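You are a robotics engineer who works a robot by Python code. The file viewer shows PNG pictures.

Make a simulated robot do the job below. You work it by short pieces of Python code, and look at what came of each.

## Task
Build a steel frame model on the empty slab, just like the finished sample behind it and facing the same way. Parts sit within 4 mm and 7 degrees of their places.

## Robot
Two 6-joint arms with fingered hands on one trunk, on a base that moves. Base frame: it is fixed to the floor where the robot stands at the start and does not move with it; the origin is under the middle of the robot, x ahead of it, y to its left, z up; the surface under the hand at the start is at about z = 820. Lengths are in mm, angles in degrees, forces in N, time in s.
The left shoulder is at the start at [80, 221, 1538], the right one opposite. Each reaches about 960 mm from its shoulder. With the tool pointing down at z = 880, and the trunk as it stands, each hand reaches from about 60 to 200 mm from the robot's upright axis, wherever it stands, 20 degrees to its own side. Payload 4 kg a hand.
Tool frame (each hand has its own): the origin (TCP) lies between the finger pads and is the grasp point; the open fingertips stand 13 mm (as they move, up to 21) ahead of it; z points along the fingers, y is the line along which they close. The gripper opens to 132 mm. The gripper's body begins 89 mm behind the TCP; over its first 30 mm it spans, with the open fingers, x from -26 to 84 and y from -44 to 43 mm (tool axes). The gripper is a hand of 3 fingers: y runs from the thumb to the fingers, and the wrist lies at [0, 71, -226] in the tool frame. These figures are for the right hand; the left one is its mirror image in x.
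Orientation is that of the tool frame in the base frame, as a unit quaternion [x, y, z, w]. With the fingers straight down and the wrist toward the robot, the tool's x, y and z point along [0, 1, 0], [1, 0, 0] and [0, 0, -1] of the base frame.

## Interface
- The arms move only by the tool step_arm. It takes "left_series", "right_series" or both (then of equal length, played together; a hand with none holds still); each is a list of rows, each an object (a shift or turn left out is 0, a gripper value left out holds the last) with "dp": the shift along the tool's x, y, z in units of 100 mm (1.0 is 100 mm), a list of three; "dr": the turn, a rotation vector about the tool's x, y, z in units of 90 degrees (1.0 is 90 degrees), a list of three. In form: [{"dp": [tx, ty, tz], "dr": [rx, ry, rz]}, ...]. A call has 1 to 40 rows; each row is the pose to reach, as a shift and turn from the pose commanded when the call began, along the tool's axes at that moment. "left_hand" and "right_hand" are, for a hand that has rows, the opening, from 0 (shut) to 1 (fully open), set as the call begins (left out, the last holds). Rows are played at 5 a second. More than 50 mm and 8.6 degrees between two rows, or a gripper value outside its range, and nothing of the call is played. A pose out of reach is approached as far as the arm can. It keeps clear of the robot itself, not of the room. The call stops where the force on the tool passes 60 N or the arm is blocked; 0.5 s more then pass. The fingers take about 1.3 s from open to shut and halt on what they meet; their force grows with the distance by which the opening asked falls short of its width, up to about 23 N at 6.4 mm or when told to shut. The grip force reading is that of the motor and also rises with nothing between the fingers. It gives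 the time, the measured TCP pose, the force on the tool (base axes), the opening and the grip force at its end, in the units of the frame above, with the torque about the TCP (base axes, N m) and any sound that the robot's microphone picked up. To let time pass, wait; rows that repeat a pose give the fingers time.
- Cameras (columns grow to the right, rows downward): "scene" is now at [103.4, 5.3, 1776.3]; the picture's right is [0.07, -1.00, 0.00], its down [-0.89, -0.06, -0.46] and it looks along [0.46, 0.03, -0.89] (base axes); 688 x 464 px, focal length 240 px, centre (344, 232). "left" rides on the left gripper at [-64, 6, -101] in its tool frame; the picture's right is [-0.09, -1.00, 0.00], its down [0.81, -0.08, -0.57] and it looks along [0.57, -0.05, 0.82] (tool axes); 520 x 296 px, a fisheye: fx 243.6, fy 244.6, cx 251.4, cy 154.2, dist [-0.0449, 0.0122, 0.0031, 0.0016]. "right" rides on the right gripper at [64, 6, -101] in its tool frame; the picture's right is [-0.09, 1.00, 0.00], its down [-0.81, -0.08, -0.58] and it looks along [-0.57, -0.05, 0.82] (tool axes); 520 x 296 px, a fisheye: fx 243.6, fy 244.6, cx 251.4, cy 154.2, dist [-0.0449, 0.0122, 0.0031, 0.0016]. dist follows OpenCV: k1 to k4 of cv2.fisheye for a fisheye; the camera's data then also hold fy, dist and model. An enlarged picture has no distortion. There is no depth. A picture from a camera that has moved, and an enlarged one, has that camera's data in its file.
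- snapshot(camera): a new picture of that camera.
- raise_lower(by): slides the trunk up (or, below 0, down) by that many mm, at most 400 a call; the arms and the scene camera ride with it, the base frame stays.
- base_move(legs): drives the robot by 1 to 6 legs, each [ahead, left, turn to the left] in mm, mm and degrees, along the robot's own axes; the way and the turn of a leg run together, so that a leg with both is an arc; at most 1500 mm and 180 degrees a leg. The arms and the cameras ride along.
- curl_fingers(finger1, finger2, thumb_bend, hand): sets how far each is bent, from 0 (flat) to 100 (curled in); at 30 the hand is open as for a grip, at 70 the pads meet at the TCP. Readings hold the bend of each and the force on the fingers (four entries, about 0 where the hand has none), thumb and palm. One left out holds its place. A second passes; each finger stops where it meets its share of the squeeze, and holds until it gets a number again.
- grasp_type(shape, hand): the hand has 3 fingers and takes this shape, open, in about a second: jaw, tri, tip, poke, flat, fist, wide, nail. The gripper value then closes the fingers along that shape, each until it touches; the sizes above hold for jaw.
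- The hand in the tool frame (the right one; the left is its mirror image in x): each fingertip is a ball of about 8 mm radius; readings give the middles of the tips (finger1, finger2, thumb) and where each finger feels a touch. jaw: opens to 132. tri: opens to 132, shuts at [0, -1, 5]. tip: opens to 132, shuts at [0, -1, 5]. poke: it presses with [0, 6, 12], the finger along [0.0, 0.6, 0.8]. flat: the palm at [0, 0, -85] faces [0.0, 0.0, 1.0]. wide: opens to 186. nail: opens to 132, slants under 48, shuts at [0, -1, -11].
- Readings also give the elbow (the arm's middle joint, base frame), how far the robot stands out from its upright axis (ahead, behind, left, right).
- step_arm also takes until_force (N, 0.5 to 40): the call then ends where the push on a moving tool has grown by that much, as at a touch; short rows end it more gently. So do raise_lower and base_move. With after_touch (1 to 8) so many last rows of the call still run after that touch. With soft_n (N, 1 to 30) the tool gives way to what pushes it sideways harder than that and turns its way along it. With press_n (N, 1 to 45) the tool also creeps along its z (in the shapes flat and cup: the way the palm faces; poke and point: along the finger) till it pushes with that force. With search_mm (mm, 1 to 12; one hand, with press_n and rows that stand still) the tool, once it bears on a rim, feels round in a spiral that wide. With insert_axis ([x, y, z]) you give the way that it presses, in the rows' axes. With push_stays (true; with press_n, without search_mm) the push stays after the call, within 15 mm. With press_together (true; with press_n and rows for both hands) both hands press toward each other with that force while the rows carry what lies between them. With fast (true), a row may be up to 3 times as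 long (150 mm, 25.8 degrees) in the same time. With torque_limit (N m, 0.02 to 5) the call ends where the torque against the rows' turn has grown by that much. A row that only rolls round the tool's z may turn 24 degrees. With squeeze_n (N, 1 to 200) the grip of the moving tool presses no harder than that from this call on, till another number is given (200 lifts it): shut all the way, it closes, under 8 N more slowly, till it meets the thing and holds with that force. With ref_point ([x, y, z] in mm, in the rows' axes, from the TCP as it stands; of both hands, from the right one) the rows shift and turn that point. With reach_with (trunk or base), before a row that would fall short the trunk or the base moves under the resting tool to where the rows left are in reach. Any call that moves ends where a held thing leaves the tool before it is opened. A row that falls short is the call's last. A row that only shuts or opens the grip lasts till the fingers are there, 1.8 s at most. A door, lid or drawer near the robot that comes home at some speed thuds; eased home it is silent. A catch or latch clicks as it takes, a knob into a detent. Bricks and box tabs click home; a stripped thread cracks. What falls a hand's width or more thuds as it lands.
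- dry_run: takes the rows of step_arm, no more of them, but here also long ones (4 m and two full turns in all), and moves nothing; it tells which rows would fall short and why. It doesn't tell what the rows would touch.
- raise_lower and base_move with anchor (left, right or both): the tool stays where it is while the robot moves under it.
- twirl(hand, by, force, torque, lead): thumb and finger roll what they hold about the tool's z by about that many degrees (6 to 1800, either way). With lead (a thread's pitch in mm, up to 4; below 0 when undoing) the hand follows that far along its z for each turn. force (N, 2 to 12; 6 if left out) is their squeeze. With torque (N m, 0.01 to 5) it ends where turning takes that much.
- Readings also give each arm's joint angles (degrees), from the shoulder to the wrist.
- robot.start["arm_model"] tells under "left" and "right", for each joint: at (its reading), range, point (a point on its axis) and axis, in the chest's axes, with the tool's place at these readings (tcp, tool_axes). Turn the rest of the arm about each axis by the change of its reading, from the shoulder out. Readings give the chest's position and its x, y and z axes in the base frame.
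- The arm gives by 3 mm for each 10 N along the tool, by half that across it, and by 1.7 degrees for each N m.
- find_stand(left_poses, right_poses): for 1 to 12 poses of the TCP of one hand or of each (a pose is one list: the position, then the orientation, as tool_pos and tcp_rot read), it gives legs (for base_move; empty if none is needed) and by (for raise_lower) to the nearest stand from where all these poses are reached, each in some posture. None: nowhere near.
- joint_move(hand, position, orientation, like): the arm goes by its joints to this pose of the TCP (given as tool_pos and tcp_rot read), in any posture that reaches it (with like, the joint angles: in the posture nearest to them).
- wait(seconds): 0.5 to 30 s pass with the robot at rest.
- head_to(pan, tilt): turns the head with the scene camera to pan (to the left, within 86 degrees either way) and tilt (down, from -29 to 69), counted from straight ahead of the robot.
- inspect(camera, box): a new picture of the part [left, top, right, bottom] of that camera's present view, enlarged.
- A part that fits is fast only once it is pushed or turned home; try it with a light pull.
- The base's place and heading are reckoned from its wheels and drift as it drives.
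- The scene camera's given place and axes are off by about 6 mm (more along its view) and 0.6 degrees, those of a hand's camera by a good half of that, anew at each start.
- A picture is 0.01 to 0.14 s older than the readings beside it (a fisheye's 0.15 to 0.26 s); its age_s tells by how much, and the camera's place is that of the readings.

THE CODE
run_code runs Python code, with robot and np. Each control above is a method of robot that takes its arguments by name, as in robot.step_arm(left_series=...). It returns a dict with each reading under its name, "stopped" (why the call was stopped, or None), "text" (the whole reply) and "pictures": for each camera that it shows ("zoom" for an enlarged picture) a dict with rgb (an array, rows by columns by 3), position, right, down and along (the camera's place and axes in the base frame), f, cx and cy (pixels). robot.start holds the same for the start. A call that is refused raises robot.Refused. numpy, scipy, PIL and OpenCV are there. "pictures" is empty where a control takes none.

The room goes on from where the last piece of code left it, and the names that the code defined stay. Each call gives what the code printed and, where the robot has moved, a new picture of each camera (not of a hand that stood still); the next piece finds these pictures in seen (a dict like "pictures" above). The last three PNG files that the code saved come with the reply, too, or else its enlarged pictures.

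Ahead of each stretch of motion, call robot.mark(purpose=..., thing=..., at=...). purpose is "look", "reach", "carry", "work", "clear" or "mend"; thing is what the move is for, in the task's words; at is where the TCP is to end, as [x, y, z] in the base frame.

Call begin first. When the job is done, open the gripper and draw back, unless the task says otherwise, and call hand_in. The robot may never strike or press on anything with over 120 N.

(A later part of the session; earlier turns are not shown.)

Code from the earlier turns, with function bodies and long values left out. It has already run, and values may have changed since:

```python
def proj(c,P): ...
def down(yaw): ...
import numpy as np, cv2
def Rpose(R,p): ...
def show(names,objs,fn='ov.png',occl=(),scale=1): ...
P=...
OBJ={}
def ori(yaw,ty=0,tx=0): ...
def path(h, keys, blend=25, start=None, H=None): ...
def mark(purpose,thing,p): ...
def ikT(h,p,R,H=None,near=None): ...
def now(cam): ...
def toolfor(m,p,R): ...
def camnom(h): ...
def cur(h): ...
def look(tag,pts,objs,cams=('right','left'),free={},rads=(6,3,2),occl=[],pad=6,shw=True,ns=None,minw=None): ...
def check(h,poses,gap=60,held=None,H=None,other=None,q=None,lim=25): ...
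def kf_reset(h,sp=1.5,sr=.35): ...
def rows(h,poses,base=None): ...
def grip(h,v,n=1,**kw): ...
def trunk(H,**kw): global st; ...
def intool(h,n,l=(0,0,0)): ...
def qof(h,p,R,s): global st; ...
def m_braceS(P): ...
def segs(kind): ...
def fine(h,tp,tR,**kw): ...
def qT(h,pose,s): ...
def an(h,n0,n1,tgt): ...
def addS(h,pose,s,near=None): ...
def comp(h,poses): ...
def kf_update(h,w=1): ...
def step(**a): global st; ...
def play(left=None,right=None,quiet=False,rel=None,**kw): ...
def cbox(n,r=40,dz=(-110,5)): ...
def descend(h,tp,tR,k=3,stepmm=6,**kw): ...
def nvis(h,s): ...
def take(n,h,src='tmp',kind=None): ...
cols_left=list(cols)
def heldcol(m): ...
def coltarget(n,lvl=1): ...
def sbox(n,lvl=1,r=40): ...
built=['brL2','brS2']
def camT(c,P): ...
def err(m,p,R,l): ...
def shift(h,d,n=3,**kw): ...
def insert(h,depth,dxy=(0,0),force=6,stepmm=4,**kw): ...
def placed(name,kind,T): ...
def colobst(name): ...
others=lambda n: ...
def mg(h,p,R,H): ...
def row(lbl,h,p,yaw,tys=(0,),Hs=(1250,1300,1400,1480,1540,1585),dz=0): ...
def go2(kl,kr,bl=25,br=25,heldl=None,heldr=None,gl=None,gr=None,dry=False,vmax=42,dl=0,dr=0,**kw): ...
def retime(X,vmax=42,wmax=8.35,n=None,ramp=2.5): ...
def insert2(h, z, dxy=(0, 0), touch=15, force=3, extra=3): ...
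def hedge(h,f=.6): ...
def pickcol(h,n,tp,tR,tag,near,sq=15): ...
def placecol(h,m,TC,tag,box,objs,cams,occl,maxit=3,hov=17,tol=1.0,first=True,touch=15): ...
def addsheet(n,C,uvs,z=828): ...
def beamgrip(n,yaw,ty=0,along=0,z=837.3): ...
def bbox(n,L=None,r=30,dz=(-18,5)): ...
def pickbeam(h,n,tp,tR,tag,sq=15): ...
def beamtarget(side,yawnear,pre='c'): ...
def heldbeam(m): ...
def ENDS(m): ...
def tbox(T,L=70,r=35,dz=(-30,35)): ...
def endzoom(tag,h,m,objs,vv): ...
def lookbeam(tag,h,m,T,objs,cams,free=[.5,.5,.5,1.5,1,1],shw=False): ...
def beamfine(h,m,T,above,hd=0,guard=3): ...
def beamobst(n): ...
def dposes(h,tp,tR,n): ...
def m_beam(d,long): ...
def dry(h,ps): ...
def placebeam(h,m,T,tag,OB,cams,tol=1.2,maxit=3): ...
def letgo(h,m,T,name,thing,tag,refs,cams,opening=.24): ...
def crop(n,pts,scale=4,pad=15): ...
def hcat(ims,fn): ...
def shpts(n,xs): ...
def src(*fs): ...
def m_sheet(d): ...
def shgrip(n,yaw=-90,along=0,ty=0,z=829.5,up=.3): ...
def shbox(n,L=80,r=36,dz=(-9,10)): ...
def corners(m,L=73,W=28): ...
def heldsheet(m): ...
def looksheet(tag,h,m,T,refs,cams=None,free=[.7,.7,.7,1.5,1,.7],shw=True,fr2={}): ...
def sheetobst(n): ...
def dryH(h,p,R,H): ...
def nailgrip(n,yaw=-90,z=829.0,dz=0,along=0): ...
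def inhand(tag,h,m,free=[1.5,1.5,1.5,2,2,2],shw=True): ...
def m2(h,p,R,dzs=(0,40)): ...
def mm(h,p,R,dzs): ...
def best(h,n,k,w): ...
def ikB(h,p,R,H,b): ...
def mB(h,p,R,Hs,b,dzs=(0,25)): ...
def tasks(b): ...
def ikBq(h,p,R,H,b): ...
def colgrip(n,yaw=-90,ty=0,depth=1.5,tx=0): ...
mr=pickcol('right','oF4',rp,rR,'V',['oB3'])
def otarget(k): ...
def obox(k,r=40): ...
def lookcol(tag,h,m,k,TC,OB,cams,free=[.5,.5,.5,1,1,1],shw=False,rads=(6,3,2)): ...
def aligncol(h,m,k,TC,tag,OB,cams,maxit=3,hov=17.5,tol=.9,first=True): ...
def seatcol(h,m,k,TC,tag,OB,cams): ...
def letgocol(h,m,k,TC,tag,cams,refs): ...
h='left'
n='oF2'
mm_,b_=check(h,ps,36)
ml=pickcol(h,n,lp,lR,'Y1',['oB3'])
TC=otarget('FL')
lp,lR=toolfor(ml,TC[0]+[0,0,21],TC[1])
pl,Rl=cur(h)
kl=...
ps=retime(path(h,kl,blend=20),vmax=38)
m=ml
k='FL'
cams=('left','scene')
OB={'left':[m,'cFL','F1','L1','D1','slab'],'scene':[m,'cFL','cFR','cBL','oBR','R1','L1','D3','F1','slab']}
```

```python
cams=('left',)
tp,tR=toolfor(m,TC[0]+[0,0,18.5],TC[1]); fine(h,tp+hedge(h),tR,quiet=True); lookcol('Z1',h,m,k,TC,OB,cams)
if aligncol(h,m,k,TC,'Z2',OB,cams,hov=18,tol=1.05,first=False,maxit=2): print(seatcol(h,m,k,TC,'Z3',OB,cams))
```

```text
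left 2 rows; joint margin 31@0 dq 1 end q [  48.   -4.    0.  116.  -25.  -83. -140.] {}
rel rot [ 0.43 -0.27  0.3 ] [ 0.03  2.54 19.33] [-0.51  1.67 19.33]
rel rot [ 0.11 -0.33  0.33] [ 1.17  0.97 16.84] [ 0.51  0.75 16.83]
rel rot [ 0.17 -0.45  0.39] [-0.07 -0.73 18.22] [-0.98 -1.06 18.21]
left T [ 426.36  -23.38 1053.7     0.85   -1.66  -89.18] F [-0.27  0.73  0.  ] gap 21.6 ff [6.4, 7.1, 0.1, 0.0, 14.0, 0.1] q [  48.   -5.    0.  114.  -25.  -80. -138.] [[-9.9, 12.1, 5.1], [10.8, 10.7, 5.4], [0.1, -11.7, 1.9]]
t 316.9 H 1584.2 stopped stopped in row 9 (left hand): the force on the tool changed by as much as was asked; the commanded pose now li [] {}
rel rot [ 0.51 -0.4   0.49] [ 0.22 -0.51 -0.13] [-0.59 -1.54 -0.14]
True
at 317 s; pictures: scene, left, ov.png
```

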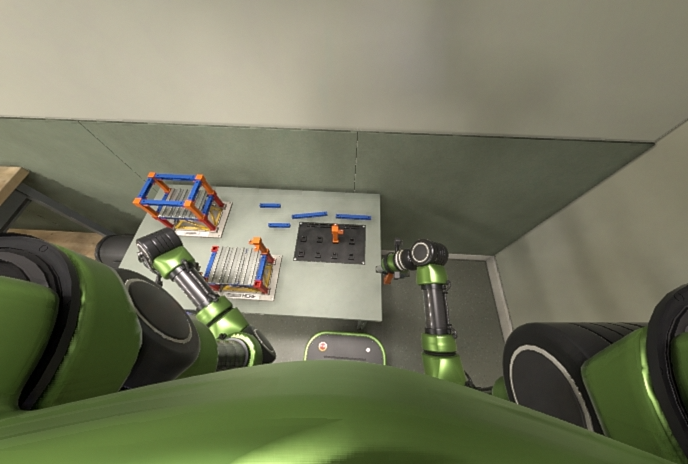

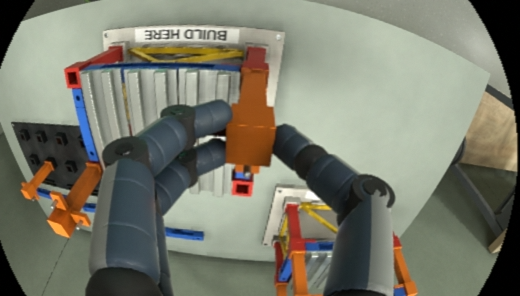

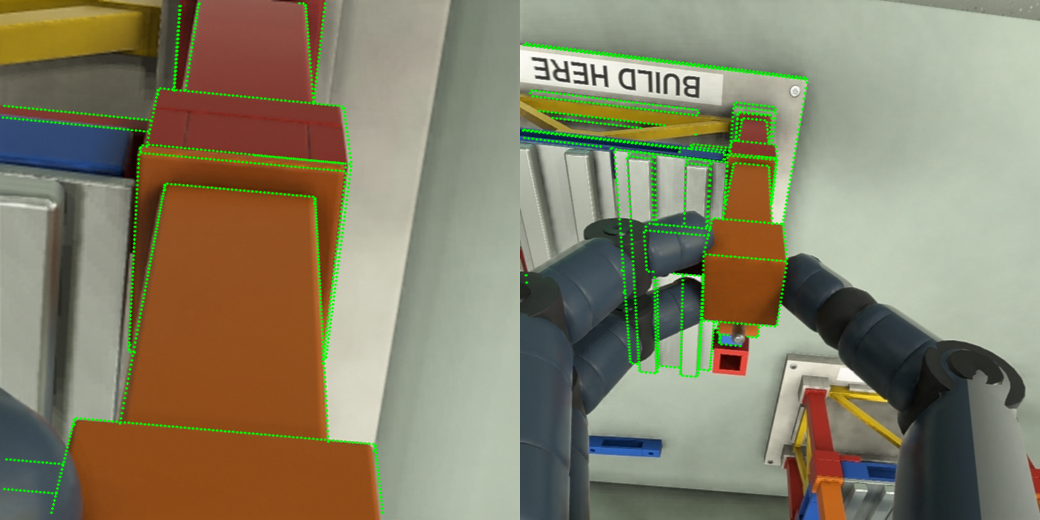

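```python
letgocol(h,m,k,TC,'Z4',cams,['F1','L1','D1','slab'])
n='oB3'; lp,lR=colgrip(n,depth=2); pl,Rl=cur(h)
kl=[(pl+[0,0,38],Rl),(np.array([480,-230,1088.]),ori(-90,5,-3)),(np.array([610,-425,1010.]),ori(-90,2,0)),(lp+[0,0,36],lR),(lp+[0,0,21],lR)]
ps=retime(path(h,kl,blend=20),vmax=42); mm_,b_=check(h,ps,36)
if dry(h,ps) and min([v[0] for v in b_.values() if v[1]>1]+[99])>8:
    mark('reach','orange column',lp); play(left=ps); print(cur(h)[0]-ps[-1][0])
    vv=look('a',cbox(n),[n],cams=(h,),occl=cols_left,free={n:[.7,.7,0,0,0,1]},rads=(8,4,2)); print(intool(h,n))
```

```text
left T [ 426.35  -23.6  1053.7     0.85   -1.66  -89.18] F [-0.46  0.61  0.  ] gap 34.7 ff [0.1, 0.2, 0.1, 0.0, 0.0, 0.1] q [  48.   -5.    0.  114.  -25.  -80. -138.] 
t 318.0 H 1584.2 stopped  [] {}
[[-12.1, 25.1, 5.2], [11.7, 24.7, 4.6], [0.3, -25.5, 4.2]]
lZ4/oFL 69/153 0.31; lZ4/cFL 42/58 0.64; lZ4/F1 10/65 1.42; lZ4/L1 3/12 1.19; lZ4/D1 130/235 0.57; lZ4/slab 141/208 0.23
n_left_318.0 [-1.22  0.91  0.22  0.07  0.23  0.09] +- [0.2  0.18 0.32 0.07 0.05 0.05]
oFL [ 426.48  -20.19 1056.42   -0.51   -0.2     1.31] +- [0.31 0.45 0.39 0.28 0.14 0.43]
rel rot [-0.5  -0.21  0.16] [ 0.54 -1.35  0.06] [ 0.12 -0.34  0.06]
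left 17 rows; joint margin 6@12 dq 12 end q [ -24.   26.    0.   58.  -37. -100.  -67.] {'oFL': (3, 0), 'oFLb': (17, 0), 'oFLc': (14, 0), 'oFLp': (22, 0), 'oFLq': (5, 0), 'oB3': (12, 16), 'oB3q': (17, 16)}
every row is in reach
left T [ 679.85 -487.65  964.3    -0.02    0.36  -89.89] F [ 0.05  0.09 -0.2 ] gap 33.5 ff [0.1, 0.0, 0.1, 0.0, 0.0, 0.0] q [ -24.   26.    0.   58.  -37. -101.  -67.] 
t 322.4 H 1584.0 stopped  [] {}
[1.64 0.43 1.28]
la/oB3 186/219 0.23
n_left_322.4 [-0.53  0.57 -1.44 -0.01 -0.01  0.  ] +- [0.53 0.53 0.25 0.05 0.06 0.1 ]
oB3 [ 678.61 -488.12  938.63    0.      0.      0.12] +- [0.53 0.53 0.16]
[-0.71  1.16 18.84]
at 322 s; pictures: scene, left, ov.png
```

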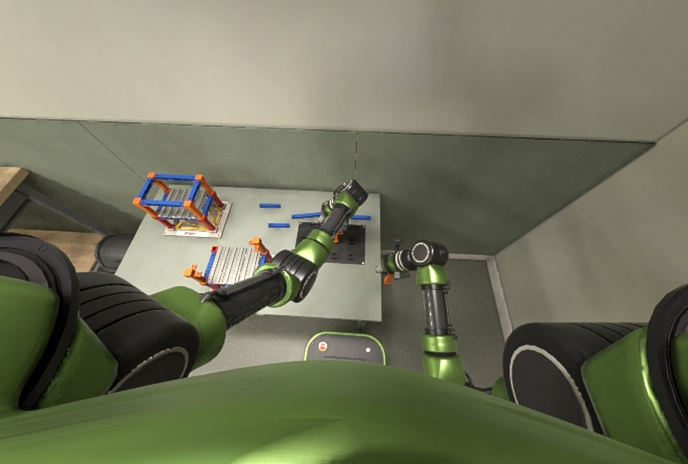

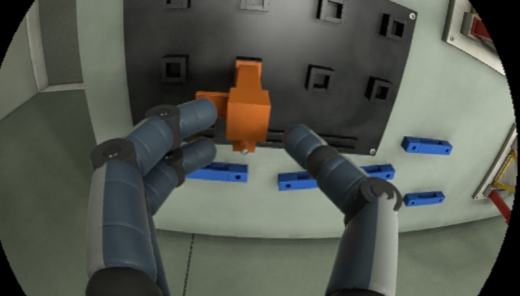

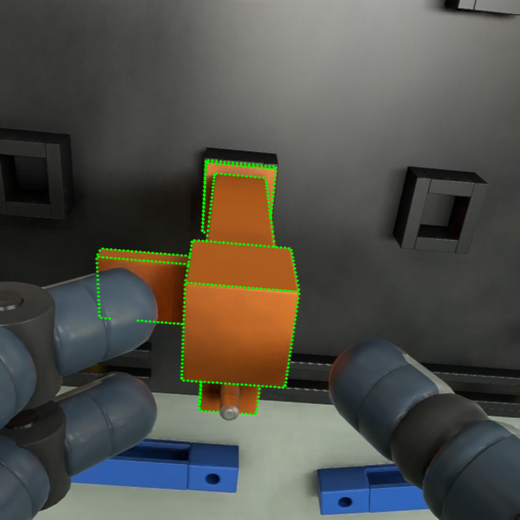

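```python
lp,lR=colgrip(n,depth=2.6)
ml=pickcol(h,n,lp,lR,'a1',[]); print(ml,P.get(ml)); OBJ[ml]=('orap','left')
TC=otarget('BL'); lp,lR=toolfor(ml,TC[0]+[0,0,21],TC[1]); pl,Rl=cur(h)
for bump in((30,0,25),(45,0,30),(20,0,35)):
    kl=[(pl+[0,0,46],Rl),(lp+[18,-8,16],lR,'J',np.array(bump,float)),(lp,lR)]
    ps=retime(path(h,kl,blend=18),vmax=40); check(h,ps,24,heldcol(ml)); dry(h,ps)
for p,R in ps[::3]: print(Rpose(R@down(0).T,p).round(),int(ikT('left',p,R)[0]),(p+R@np.array(heldcol(ml)[5][:3])).round())
```

```text
la10/oB3 160/205 0.30
n_left_323.6 [ 1.27 -0.33  0.98  0.03 -0.04  0.02] +- [0.14 0.05 0.24 0.05 0.07 0.09]
grip error in tool [-0.52 -0.89 -2.26] ff [0.1, 0.0, 0.0, 0.0, 0.0, 0.1]
la11/oB3 159/201 0.25
n_left_324.4 [-0.18  1.02  0.16 -0.03 -0.01  0.02] +- [0.14 0.05 0.23 0.05 0.07 0.09]
grip error in tool [-0.33  0.31  1.16] ff [0.1, 0.0, 0.0, 0.0, 0.0, 0.0]
left T [ 678.42 -489.95  939.6    -0.03   -0.11  -89.89] F [-0.09  0.86  0.2 ] gap 19.3 ff [7.1, 7.0, 0.0, 0.0, 13.9, 0.1] q [-24.  27.   0.  52. -36. -97. -64.] [[-12.6, 13.4, 6.2], [12.7, 12.1, 4.6], [-0.3, -11.4, 4.0]]
t 325.7 H 1584.0 stopped  [] {}
[[-11.6, 18.3, 4.3], [12.1, 18.4, 5.3], [0.4, -16.4, 4.0]]
la1g/tmp 98/202 0.37
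n_left_325.7 [-0.03  0.39 -0.5  -0.   -0.    0.  ] +- [0.63 0.63 0.4  0.1  0.1  0.1 ]
tmp [ 678.66 -488.74  944.09    0.39    0.05   -0.18] +- [0.64 0.64 0.28 0.16 0.14 0.31]
[ 0.26 -0.8  -4.99]
oB3_h [-0.8   0.26  4.99  0.51  0.02 89.71]
left 38 rows; joint margin 7@7 dq 8 end q [ 48.  10.   0. 100.  28. -81. 136.] {'table': (12, 0), 'D1r': (11, 37), 'cBL': (5, 37), 'D1': (10, 37), 'B1': (13, 37), 'L1': (13, 37), 'cBLp': (24, 37), 'cBLq': (24, 37)}
every row is in reach
left 38 rows; joint margin 7@7 dq 8 end q [ 48.  10.   0. 100.  28. -81. 136.] {'table': (12, 0), 'D1r': (11, 37), 'cBL': (5, 37), 'D1': (10, 37), 'B1': (13, 37), 'L1': (13, 37), 'cBLp': (24, 37), 'cBLq': (24, 37)}
every row is in reach
left 38 rows; joint margin 5@8 dq 9 end q [ 48.  10.   0. 100.  28. -81. 136.] {'table': (12, 0), 'D1r': (11, 37), 'cBL': (5, 37), 'D1': (10, 37), 'B1': (13, 37), 'L1': (13, 37), 'cBLp': (24, 37), 'cBLq': (24, 37)}
every row is in reach
[ 678. -490.  947.   -0.   -0.  -90.] 16 [ 679. -488.  840.]
[ 676. -465.  996.    7.   -5.  -78.] 8 [ 691. -469.  890.]
[ 672. -424. 1015.   16.  -14.  -59.] 5 [ 710. -429.  915.]
[ 667. -383. 1032.   21.  -25.  -39.] 5 [ 723. -379.  941.]
[ 662. -342. 1047.   21.  -36.  -17.] 7 [ 728. -323.  965.]
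[ 655. -302. 1060.   14.  -45.   10.] 9 [ 721. -263.  985.]
[ 647. -262. 1071.    2.  -48.   42.] 12 [ 703. -206.  999.]
[ 637. -222. 1079.  -12.  -46.   75.] 16 [ 677. -156. 1005.]
[ 626. -181. 1084.  -20.  -38.  103.] 19 [ 647. -114. 1004.]
[ 613. -141. 1087.  -21.  -28.  126.] 22 [618. -82. 998.]
[ 599. -100. 1089.  -17.  -17.  147.] 26 [594. -58. 990.]
[ 585.  -59. 1089.   -9.   -7.  166.] 29 [579. -40. 983.]
[ 561.  -22. 1077.    0.   -1. -179.] 33 [562. -22. 970.]
at 326 s; pictures: scene, left, ov.png
```

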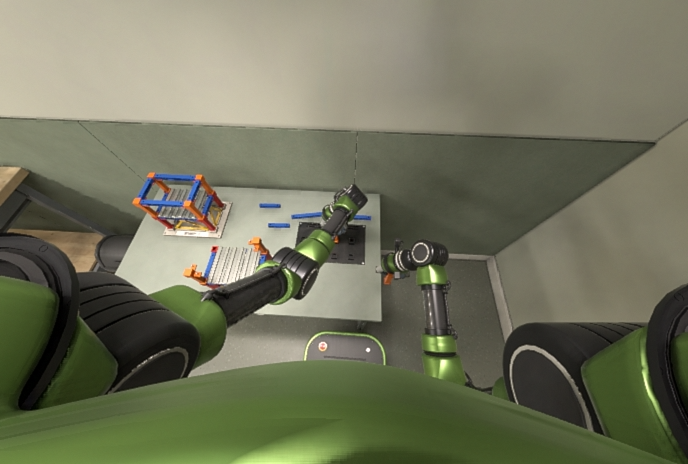

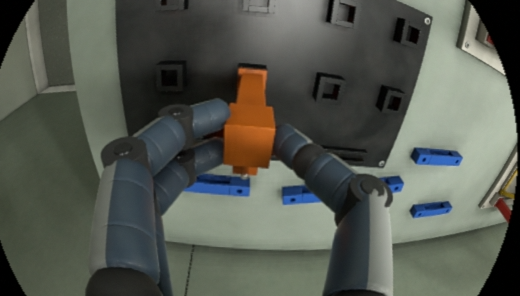

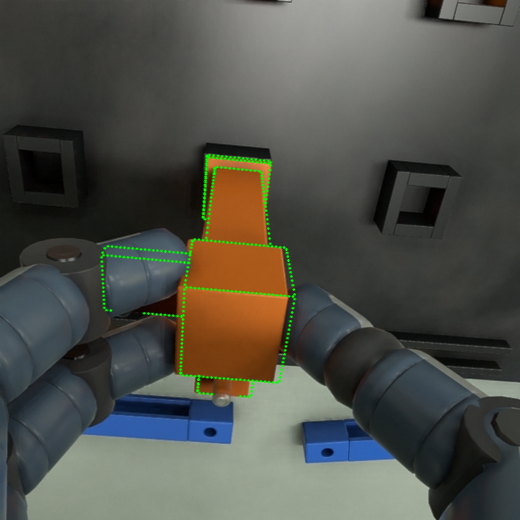

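```python
kl=[(pl+[0,0,46],Rl),(lp+[18,-8,16],lR,'J',np.array((40,0,28.))),(lp,lR)]
ps=retime(path(h,kl,blend=18),vmax=40); check(h,ps,24,heldcol(ml)); assert dry(h,ps)
mark('carry','orange column to the back left corner',toolfor(ml,*TC)[0]); play(left=ps)
m=ml; k='BL'; cams=('left','scene'); OB={'left':[m,'cBL','B1','L1','D1','slab'],'scene':[m,'cBL','cFR','oBR','R1','D3','F1','slab']}
lookcol('b',h,m,k,TC,OB,cams,free=[1,1,1,1.5,1.5,1.5],shw=True,rads=(10,6)); print(hedge(h),P[m])
```

```text
left 38 rows; joint margin 7@7 dq 8 end q [ 48.  10.   0. 100.  28. -81. 136.] {'table': (12, 0), 'D1r': (11, 37), 'cBL': (5, 37), 'D1': (10, 37), 'B1': (13, 37), 'L1': (13, 37), 'cBLp': (24, 37), 'cBLq': (24, 37)}
every row is in reach
left T [ 554.12  -20.03 1071.4    -0.28   -0.43 -179.23] F [ 0.19  0.12 -2.  ] gap 19.5 ff [7.0, 6.9, 0.1, 0.1, 13.8, 0.0] q [ 48.   9.   0. 101.  28. -81. 136.] [[-10.4, 12.8, 5.3], [12.4, 13.6, 4.6], [-0.5, -11.4, 4.0]]
t 334.6 H 1583.8 stopped  [] {}
rel rot [ 0.22 -0.96  0.54] [-1.31  1.86 18.86] [-3.23  1.41 18.85]
[-0.78  0.97  0.  ] [ 0.76  0.22  4.87  1.44 -0.1  90.05]
at 335 s; pictures: scene, left, ov.png
```

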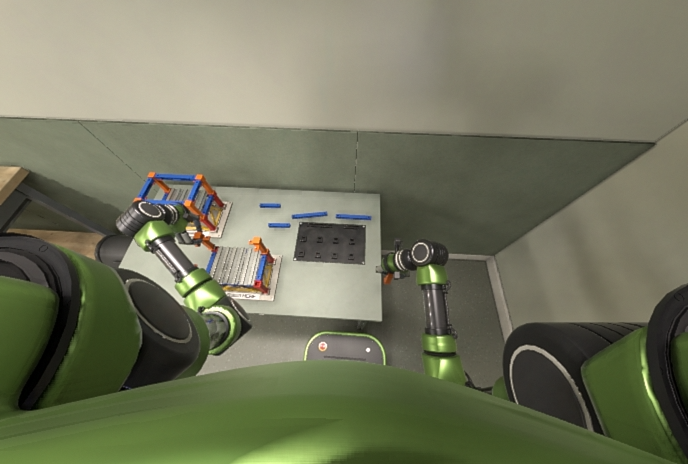

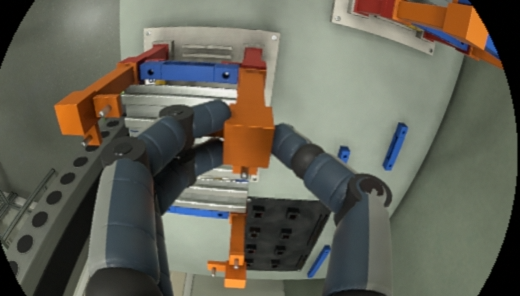

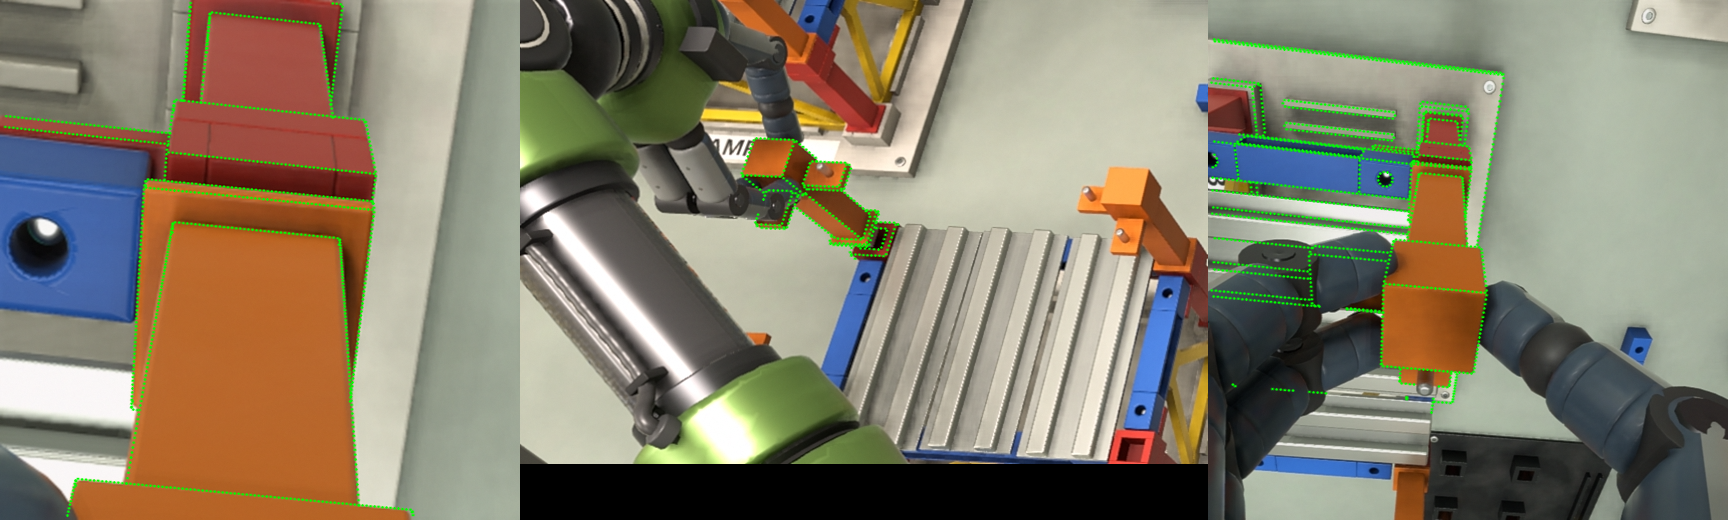

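```python
tp,tR=toolfor(m,TC[0]+[0,0,18.5],TC[1]); fine(h,tp+hedge(h)*.7,tR,quiet=True); lookcol('b1',h,m,k,TC,OB,cams)
if aligncol(h,m,k,TC,'b2',OB,cams,hov=18,tol=1.05,first=False,maxit=2): print(seatcol(h,m,k,TC,'b3',OB,cams))
```

```text
left 2 rows; joint margin 34@1 dq 1 end q [ 47.  10.   0.  99.  27. -81. 136.] {}
rel rot [-0.42 -0.12 -0.27] [-0.16 -0.29 19.19] [-0.39  0.55 19.18]
left T [ 557.07  -19.3  1050.7     0.14   -1.38  179.78] F [-0.14 -0.04  1.4 ] gap 19.6 ff [7.1, 7.0, 0.0, 0.0, 14.6, 0.0] q [ 47.  10.   0.  97.  28. -79. 135.] [[-11.2, 12.5, 4.7], [12.3, 13.1, 5.3], [-0.2, -11.2, 4.7]]
t 337.7 H 1583.9 stopped  [] {}
rel rot [-0.44 -0.16 -0.39] [-0.08 -0.26 -1.03] [-0.4   0.62 -1.03]
True
at 338 s; pictures: scene, left, ov.png
```

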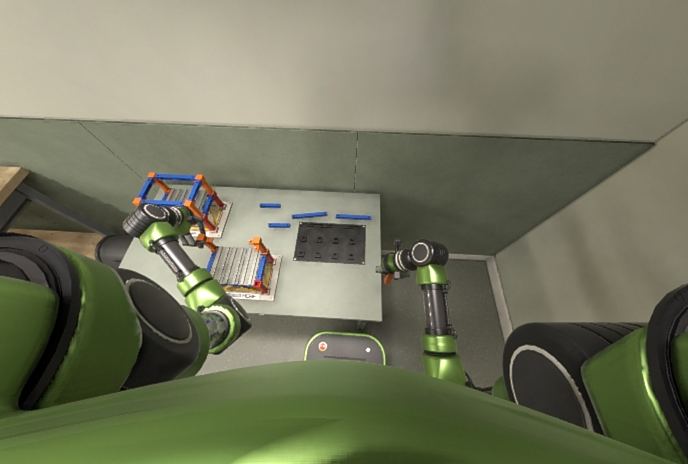

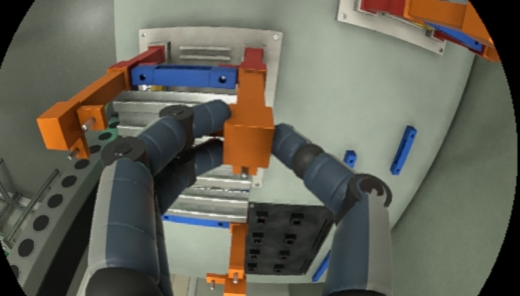

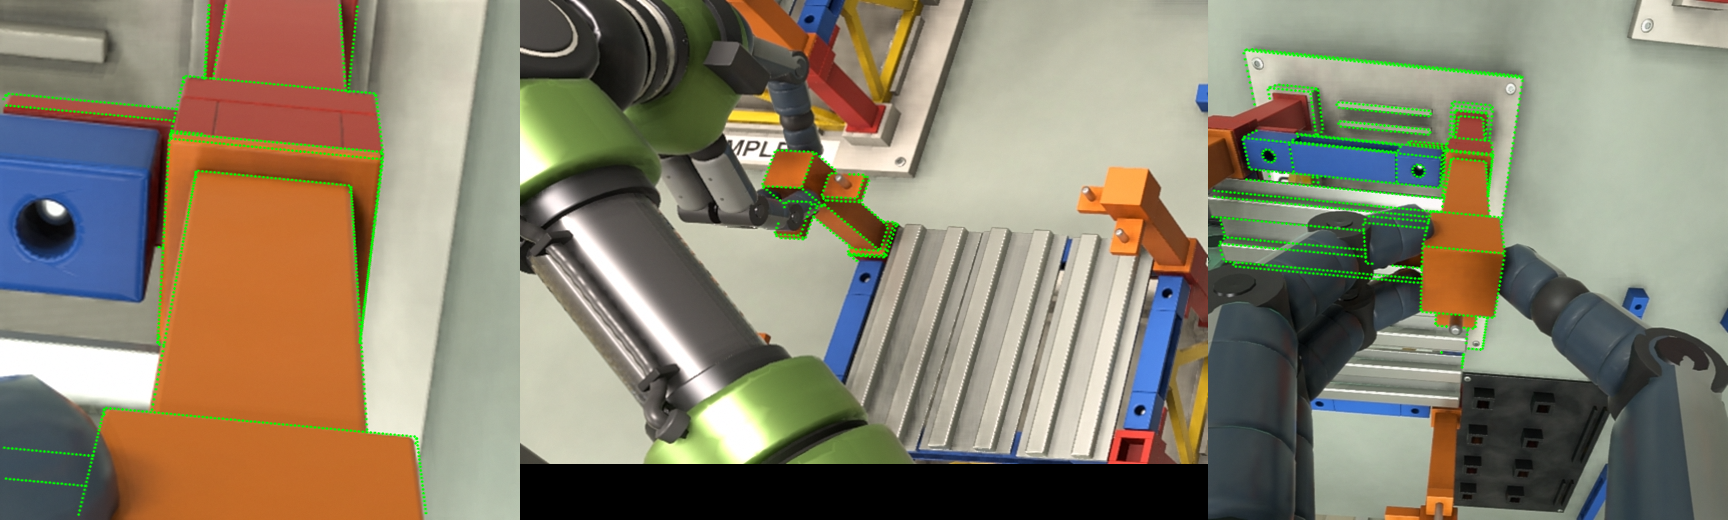

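```python
letgocol(h,m,k,TC,'b4',cams,['B1','L1','D1','slab'])
Hs=(1300,1350,1400,1430,1460,1490,1520,1583)
for h_,ns in(('left',('lb2','b2','b3')),('right',('b3','b5'))):
    for n_ in ns: row(n_,h_,np.r_[P[n_][:2],837],P[n_][5]+90,Hs=Hs,dz=30)
for h_,k_,xy,w in(('left','F',(428,-107),180),('left','B',(557,-107),180),('left','L',(492,-20),-90),('left','R',(492,-220),-90),('left','R',(492,-220),90),('right','F',(428,-133),180),('right','B',(557,-133),180),('right','R',(492,-220),-90)):
    row(k_,h_,[*xy,1049],w,Hs=Hs[2:],dz=28)
```

```text
left T [ 557.23  -19.63 1049.6     0.14   -1.38  179.94] F [ 0.97  0.48 -0.8 ] gap 33.9 ff [0.1, 0.0, 0.0, 0.1, 0.0, 0.1] q [ 47.  10.   0.  97.  28. -79. 135.] 
t 338.8 H 1583.8 stopped  [] {}
[[-11.5, 24.6, 4.9], [12.8, 24.6, 5.1], [0.1, -26.8, 3.7]]
lb4 0.56; sb4 0.36
n_left_338.8 [-1.12  1.71 -0.34 -0.19  0.13  0.06] +- [0.17 0.16 0.23 0.05 0.06 0.05]
n_scene_338.8 [-0.24  0.1   0.02  0.01  0.03  0.07] +- [0.73 0.7  0.74 0.04 0.04 0.06]
oBL [ 556.03  -19.01 1055.54    0.02   -0.09  -89.96] +- [0.18 0.15 0.17 0.1  0.11 0.23]
rel rot [-0.09 -0.02 -0.28] [-0.05  0.18 -0.64] [-0.09  0.36 -0.64]
lb2       l yaw 183 ty 0 1300:7(58,163) 1350:9(49,161) 1400:11(36,158) 1430:13(18,152) 1460:-- 1490:-- 1520:-- 1583:--
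b2        l yaw 182 ty 0 1300:2(92,168) 1350:3(86,167) 1400:4(79,166) 1430:5(74,165) 1460:6(68,164) 1490:7(61,162) 1520:9(53,160) 1583:15(21,145)
b3        l yaw 190 ty 0 1300:3(80,-167) 1350:4(73,-166) 1400:6(65,-164) 1430:7(59,-163) 1460:8(52,-161) 1490:10(43,-159) 1520:12(28,-154) 1583:--
b3        r yaw 190 ty 0 1300:-- 1350:-- 1400:-- 1430:-- 1460:-- 1490:-- 1520:-- 1583:--
b5        r yaw 180 ty 0 1300:13(66,-157) 1350:15(59,-154) 1400:18(49,-151) 1430:20(40,-148) 1460:23(27,-142) 1490:-- 1520:-- 1583:--
F         l yaw 180 ty 0 1400:-2(141,148) 1430:3(139,144) 1460:8(136,141) 1490:10(133,138) 1520:14(129,135) 1583:21(121,129)
B         l yaw 180 ty 0 1400:6(125,155) 1430:11(123,153) 1460:16(121,151) 1490:20(118,149) 1520:22(115,147) 1583:27(107,142)
L         l yaw -90 ty 0 1400:3(123,-147) 1430:8(121,-144) 1460:12(118,-141) 1490:16(116,-139) 1520:21(112,-136) 1583:30(105,-131)
R         l yaw -90 ty 0 1400:-11(137,-133) 1430:-7(135,-128) 1460:-3(132,-123) 1490:0(129,-119) 1520:4(126,-115) 1583:13(118,-108)
R         l yaw 90 ty 0 1400:-30(129,113) 1430:-28(127,105) 1460:-25(124,98) 1490:-23(121,92) 1520:-19(118,86) 1583:-12(110,77)
F         r yaw 180 ty 0 1400:19(51,-111) 1430:22(48,-109) 1460:25(44,-106) 1490:28(38,-103) 1520:29(31,-99) 1583:--
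B         r yaw 180 ty 0 1400:-- 1430:-- 1460:-- 1490:-- 1520:-- 1583:--
R         r yaw -90 ty 0 1400:18(82,152) 1430:19(80,151) 1460:20(78,149) 1490:22(75,148) 1520:23(71,146) 1583:27(62,142)
at 339 s; pictures: scene, left, ov.png
```

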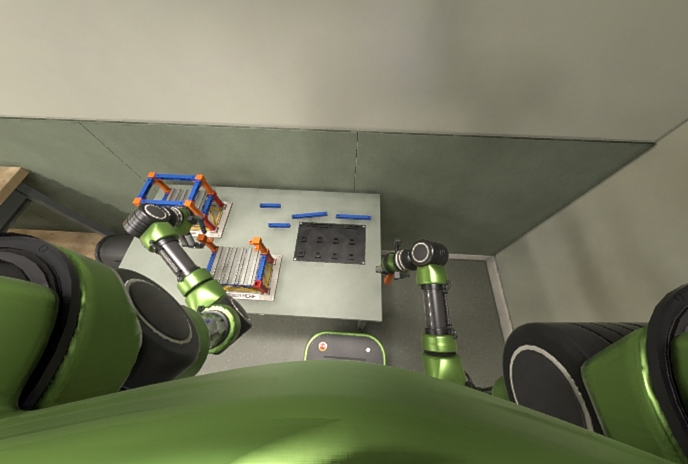

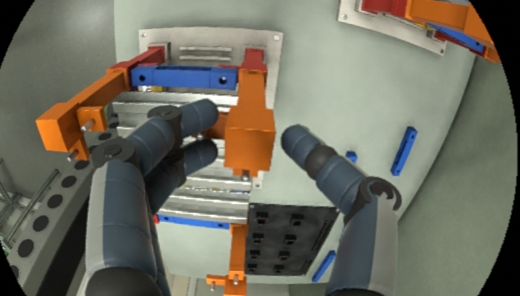

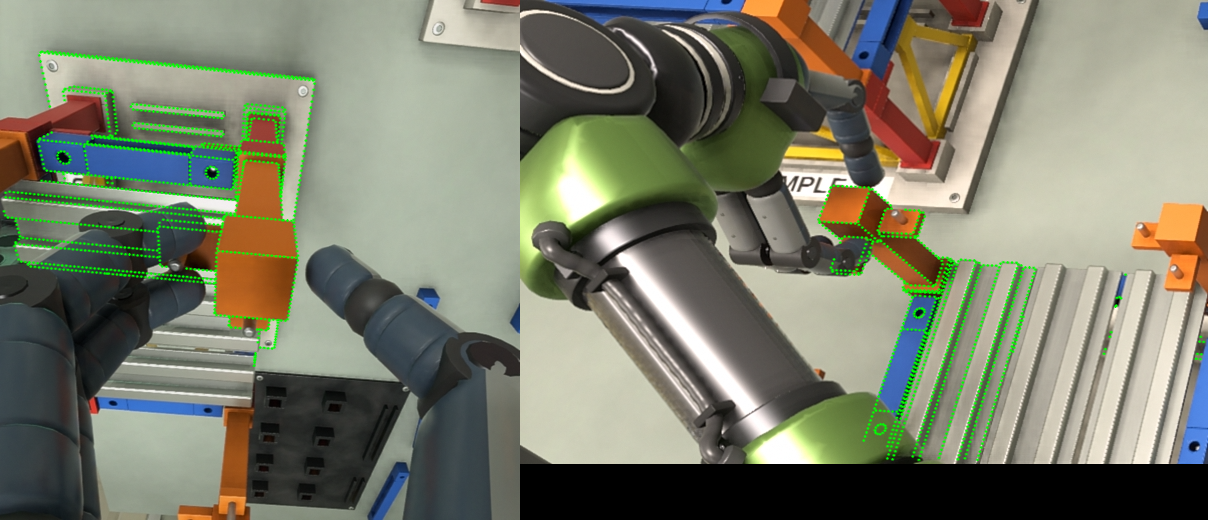

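```python
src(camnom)
k='FR'; TC=otarget(k); inh=P[mr].copy()
rp,rR=toolfor(mr,TC[0]+[0,0,22],TC[1]); print(Rpose(rR@down(0).T,rp),ikT('right',rp,rR),ikT('right',rp-[0,0,25],rR))
c=now('left'); C=camT(c,P); tp0,tR0=cur('left')
def uvat(p,R,X):
    X=np.atleast_2d(X); return proj(C,(X-p)@R@tR0.T+tp0)
for p,w in(((545,30,1090),165),((530,30,1090),165),((510,30,1090),170),((500,40,1090),172)):
    print(p,w,uvat(np.array(p,float),ori(w),[P['cFR'][:3],TC[0]]).round().tolist(),int(mg('left',np.array(p,float),ori(w),None)))
pl,Rl=cur('left'); pr,Rr=cur('right')
kl=[(pl+[0,0,36],Rl),(np.array([515,30,1092.]),ori(169))]
kr=[(rp+[0,-75,14],rR,'J',np.array([0,0,15.])),(rp+[0,-12,14],rR),(rp,rR)]
a,b=go2(kl,kr,heldr=heldcol(mr),dry=True,bl=18,br=18,vmax=38)
for p,R in b[::2]: print(Rpose(R@down(0).T,p).round(),int(ikT('right',p,R)[0]),(p+R@np.array(heldcol(mr)[5][:3])).round())
```

```text
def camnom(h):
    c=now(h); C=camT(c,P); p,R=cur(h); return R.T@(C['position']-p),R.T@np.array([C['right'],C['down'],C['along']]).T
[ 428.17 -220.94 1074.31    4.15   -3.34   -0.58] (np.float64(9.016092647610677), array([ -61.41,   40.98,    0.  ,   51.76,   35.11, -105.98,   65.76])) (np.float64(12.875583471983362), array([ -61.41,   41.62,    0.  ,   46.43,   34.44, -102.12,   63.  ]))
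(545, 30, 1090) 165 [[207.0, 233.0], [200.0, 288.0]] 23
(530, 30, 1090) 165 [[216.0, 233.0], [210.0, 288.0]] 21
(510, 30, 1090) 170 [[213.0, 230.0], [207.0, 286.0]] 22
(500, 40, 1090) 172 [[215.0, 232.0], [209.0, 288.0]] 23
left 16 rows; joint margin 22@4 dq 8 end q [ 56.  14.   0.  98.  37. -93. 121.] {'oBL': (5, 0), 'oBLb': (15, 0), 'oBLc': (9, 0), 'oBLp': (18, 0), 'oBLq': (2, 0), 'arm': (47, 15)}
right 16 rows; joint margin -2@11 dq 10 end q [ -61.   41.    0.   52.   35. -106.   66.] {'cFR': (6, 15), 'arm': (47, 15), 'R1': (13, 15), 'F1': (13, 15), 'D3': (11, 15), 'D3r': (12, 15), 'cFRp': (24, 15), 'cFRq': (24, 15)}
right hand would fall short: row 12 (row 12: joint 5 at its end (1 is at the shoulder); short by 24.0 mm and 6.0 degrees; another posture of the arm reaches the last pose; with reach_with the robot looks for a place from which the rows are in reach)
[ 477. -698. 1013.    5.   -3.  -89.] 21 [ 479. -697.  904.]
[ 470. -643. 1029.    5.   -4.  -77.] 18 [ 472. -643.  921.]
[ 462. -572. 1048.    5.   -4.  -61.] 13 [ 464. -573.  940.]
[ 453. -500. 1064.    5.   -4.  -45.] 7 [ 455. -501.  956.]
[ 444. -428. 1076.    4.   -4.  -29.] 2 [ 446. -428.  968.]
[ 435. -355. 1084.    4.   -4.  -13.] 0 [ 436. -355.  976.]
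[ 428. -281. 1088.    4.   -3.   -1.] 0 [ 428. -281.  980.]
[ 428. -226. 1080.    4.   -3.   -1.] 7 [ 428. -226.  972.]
at 339 s; pictures: scene
```

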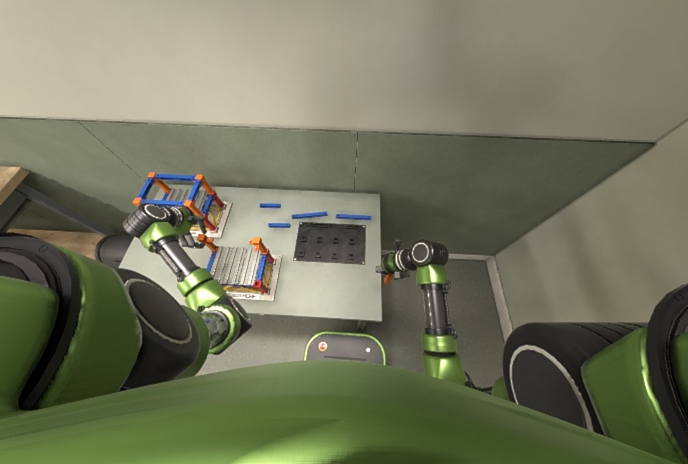

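```python
for p,w in(((515,30,1090),160),((505,35,1090),163),((500,45,1090),164)):
    print(p,w,uvat(np.array(p,float),ori(w),[P['cFR'][:3],TC[0]]).round().tolist(),int(mg('left',np.array(p,float),ori(w),None)))
kl=[(pl+[0,0,38],Rl),(np.array([505,40,1092.]),ori(162))]
kr=[(rp+[0,-14,9],rR,'J',np.array([0,0,8.])),(rp,rR)]
a,b=go2(kl,kr,heldr=heldcol(mr),dry=True,bl=18,br=14,vmax=38)
for p,R in b[-7:]: print(Rpose(R@down(0).T,p).round(),int(ikT('right',p,R)[0]),(p+R@np.array(heldcol(mr)[5][:3])).round())
```

```text
(515, 30, 1090) 160 [[238.0, 233.0], [236.0, 289.0]] 17
(505, 35, 1090) 163 [[236.0, 234.0], [234.0, 290.0]] 18
(500, 45, 1090) 164 [[238.0, 237.0], [236.0, 292.0]] 18
left 16 rows; joint margin 18@5 dq 9 end q [ 58.  15.   0.  95.  39. -97. 114.] {'oBL': (5, 0), 'oBLb': (15, 0), 'oBLc': (9, 0), 'oBLp': (18, 0), 'oBLq': (1, 0), 'arm': (48, 14)}
right 16 rows; joint margin 5@12 dq 10 end q [ -61.   41.    0.   52.   35. -106.   66.] {'cFR': (6, 15), 'R1': (13, 15), 'F1': (13, 15), 'D3': (11, 15), 'D3r': (12, 15), 'arm': (48, 14), 'cFRp': (24, 15), 'cFRq': (24, 15)}
every row is in reach
[ 445. -391. 1066.    4.   -5.  -30.] 7 [ 446. -392.  958.]
[ 441. -355. 1070.    4.   -4.  -23.] 6 [ 442. -355.  962.]
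[ 437. -319. 1075.    4.   -4.  -17.] 5 [ 438. -319.  966.]
[ 433. -283. 1078.    4.   -4.  -10.] 4 [ 434. -283.  970.]
[ 430. -248. 1082.    4.   -3.   -3.] 5 [ 429. -248.  974.]
[ 428. -227. 1078.    4.   -3.   -1.] 7 [ 428. -227.  970.]
[ 428. -221. 1074.    4.   -3.   -1.] 9 [ 428. -221.  966.]
at 339 s; pictures: scene
```

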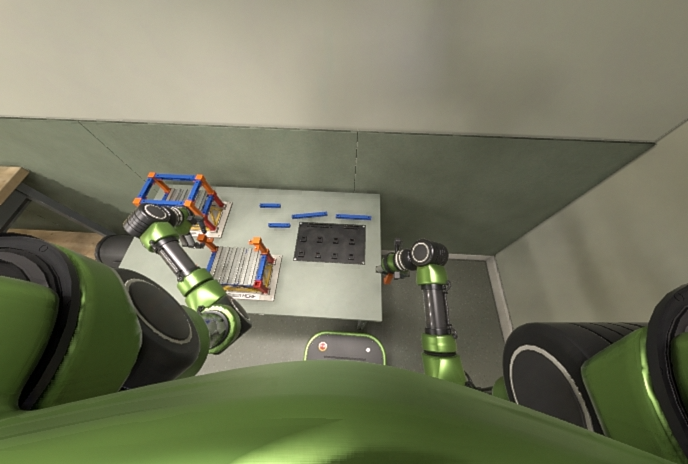

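```python
look('c',cbox(mr,45,(-125,8)),[mr],cams=('right','scene'),free={mr:[1,1,1,1.5,1.5,1.5]},rads=(8,5,3,2),shw=False)
rp,rR=toolfor(mr,TC[0]+[0,0,22],TC[1]); kr=[(rp+[0,-14,9],rR,'J',np.array([0,0,8.])),(rp,rR)]
a,b=go2(kl,kr,heldr=heldcol(mr),dry=True,bl=18,br=14,vmax=38)
mark('carry','orange column to the front right corner',toolfor(mr,*TC)[0])
go2(kl,kr,heldr=heldcol(mr),bl=18,br=14,vmax=38)
h='right'; m=mr; cams=('left','right','scene')
OB={'left':[m,'cFR','R1','D3','D2','F1'],'right':[m,'cFR','R1','D3','D2','F1','slab'],'scene':[m,'cFR','F1','slab','D3','D2','D1','oFL']}
vv=lookcol('c1',h,m,k,TC,OB,cams,free=[1,1,1,1.5,1.5,1.5],shw=False,rads=(10,6)); print(hedge(h),P[m])
show(['lc1t','sc1t','rc1'],vv,'ov.png',occl=built)
```

```text
rc/oF4_h 95/140 0.29; sc/oF4_h 48/110 0.40
n_right_338.8 [0.11 0.07 0.05 0.   0.02 0.  ] +- [0.74 0.73 0.79 0.1  0.1  0.1 ]
n_scene_338.8 [-0.11 -0.07 -0.05 -0.01  0.   -0.01] +- [0.74 0.73 0.79 0.07 0.06 0.1 ]
oF4_h [ 0.34  0.6   3.62  2.55  5.14 90.28] +- [0.07 0.14 0.26 0.26 0.23 0.25]
left 16 rows; joint margin 18@5 dq 9 end q [ 58.  15.   0.  95.  39. -97. 114.] {'oBL': (5, 0), 'oBLb': (15, 0), 'oBLc': (9, 0), 'oBLp': (18, 0), 'oBLq': (1, 0), 'arm': (49, 14)}
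right 16 rows; joint margin 5@12 dq 10 end q [ -61.   40.    0.   52.   36. -106.   65.] {'cFR': (6, 15), 'R1': (13, 15), 'F1': (13, 15), 'D3': (11, 15), 'D3r': (12, 15), 'arm': (49, 14), 'cFRp': (24, 15), 'cFRq': (24, 15)}
every row is in reach
left 16 rows; joint margin 18@5 dq 9 end q [ 58.  15.   0.  95.  39. -97. 114.] {'oBL': (5, 0), 'oBLb': (15, 0), 'oBLc': (9, 0), 'oBLp': (18, 0), 'oBLq': (1, 0), 'arm': (49, 14)}
right 16 rows; joint margin 5@12 dq 10 end q [ -61.   40.    0.   52.   36. -106.   65.] {'cFR': (6, 15), 'R1': (13, 15), 'F1': (13, 15), 'D3': (11, 15), 'D3r': (12, 15), 'arm': (49, 14), 'cFRp': (24, 15), 'cFRq': (24, 15)}
left T [ 504.56   39.93 1092.5    -0.07    0.09  162.06] F [-0.15  0.55 -0.2 ] gap 34.5 ff [0.0, 0.1, 0.0, 0.1, 0.0, 0.1] q [ 58.  15.   0.  96.  39. -97. 114.] 
right T [ 430.   -220.45 1075.2     5.01   -2.65   -0.54] F [-0.05  0.72 -1.  ] gap 20.3 ff [6.3, 7.3, 0.0, 0.0, 13.6, 0.0] q [ -61.   40.    0.   53.   36. -106.   65.] [[12.4, 12.1, 4.8], [-11.4, 11.5, 5.1], [-0.3, -12.0, 3.9]]
t 343.3 H 1583.4 stopped  [] {}
err left [-0.44 -0.07  0.5 ] [ 0.04 -0.11  0.06]
err right [2.63 0.58 0.65] [-0.15 -0.13 -0.17]
rel rot [-0.9   0.33 -0.29] [ 1.42  1.39 21.99] [ 2.09  3.19 21.97]
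[-0.25  1.09  0.  ] [ 0.63  1.64  4.65  2.88  6.08 90.01]
at 343 s; pictures: scene, right, left, ov.png
```

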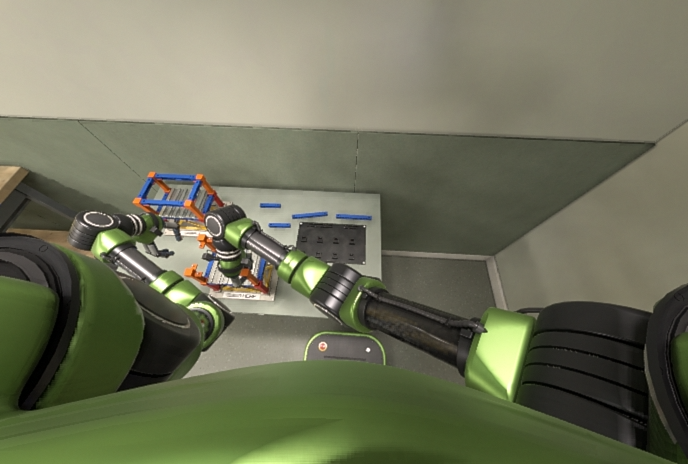

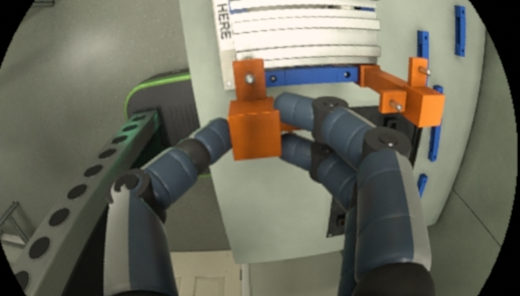

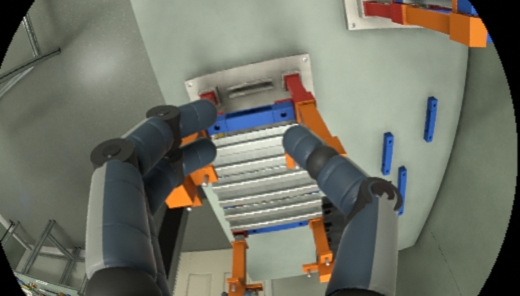

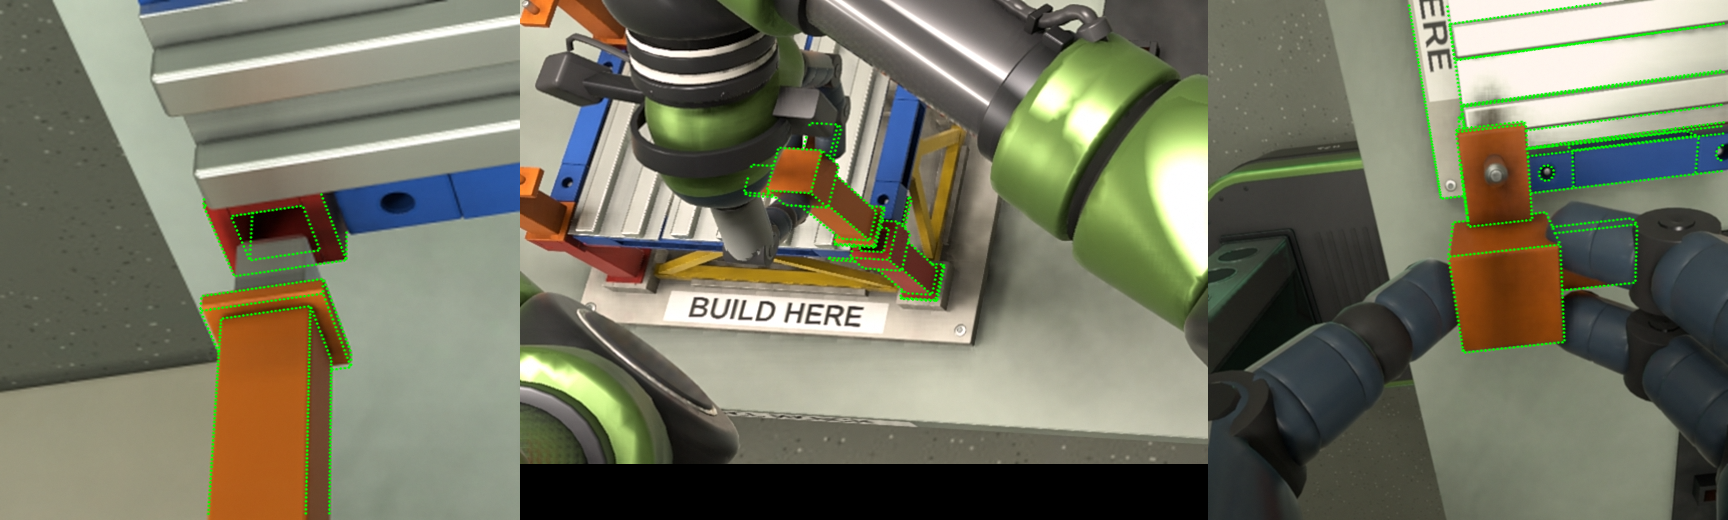

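```python
tp,tR=toolfor(m,TC[0]+[0,0,18.5],TC[1]); fine(h,tp+hedge(h)*.7,tR,quiet=True); lookcol('c2',h,m,k,TC,OB,cams)
if aligncol(h,m,k,TC,'c3',OB,cams,hov=18,tol=1.05,first=False,maxit=2): print(seatcol(h,m,k,TC,'c4',OB,cams))
```

```text
right 2 rows; joint margin 9@0 dq 1 end q [ -61.   39.    0.   54.   36. -106.   64.] {'arm': (49, 1)}
rel rot [ 0.   -0.36  0.27] [-0.61 -0.76 19.08] [-1.33 -0.76 19.08]
right T [ 428.25 -223.71 1051.7     6.04   -2.86   -0.07] F [ 0.01 -0.58 -0.1 ] gap 20.7 ff [6.8, 7.6, 0.0, 0.0, 14.3, 0.0] q [ -61.   39.    0.   52.   36. -104.   63.] [[11.3, 12.2, 4.8], [-10.9, 12.5, 5.0], [-0.3, -11.3, 3.8]]
t 346.7 H 1583.4 stopped stopped in row 9 (right hand): the force on the tool changed by as much as was asked; the commanded pose now l [] {}
rel rot [ 0.35 -0.09  0.09] [-0.64 -0.96  0.27] [-0.81 -1.66  0.26]
True
at 347 s; pictures: scene, right
```

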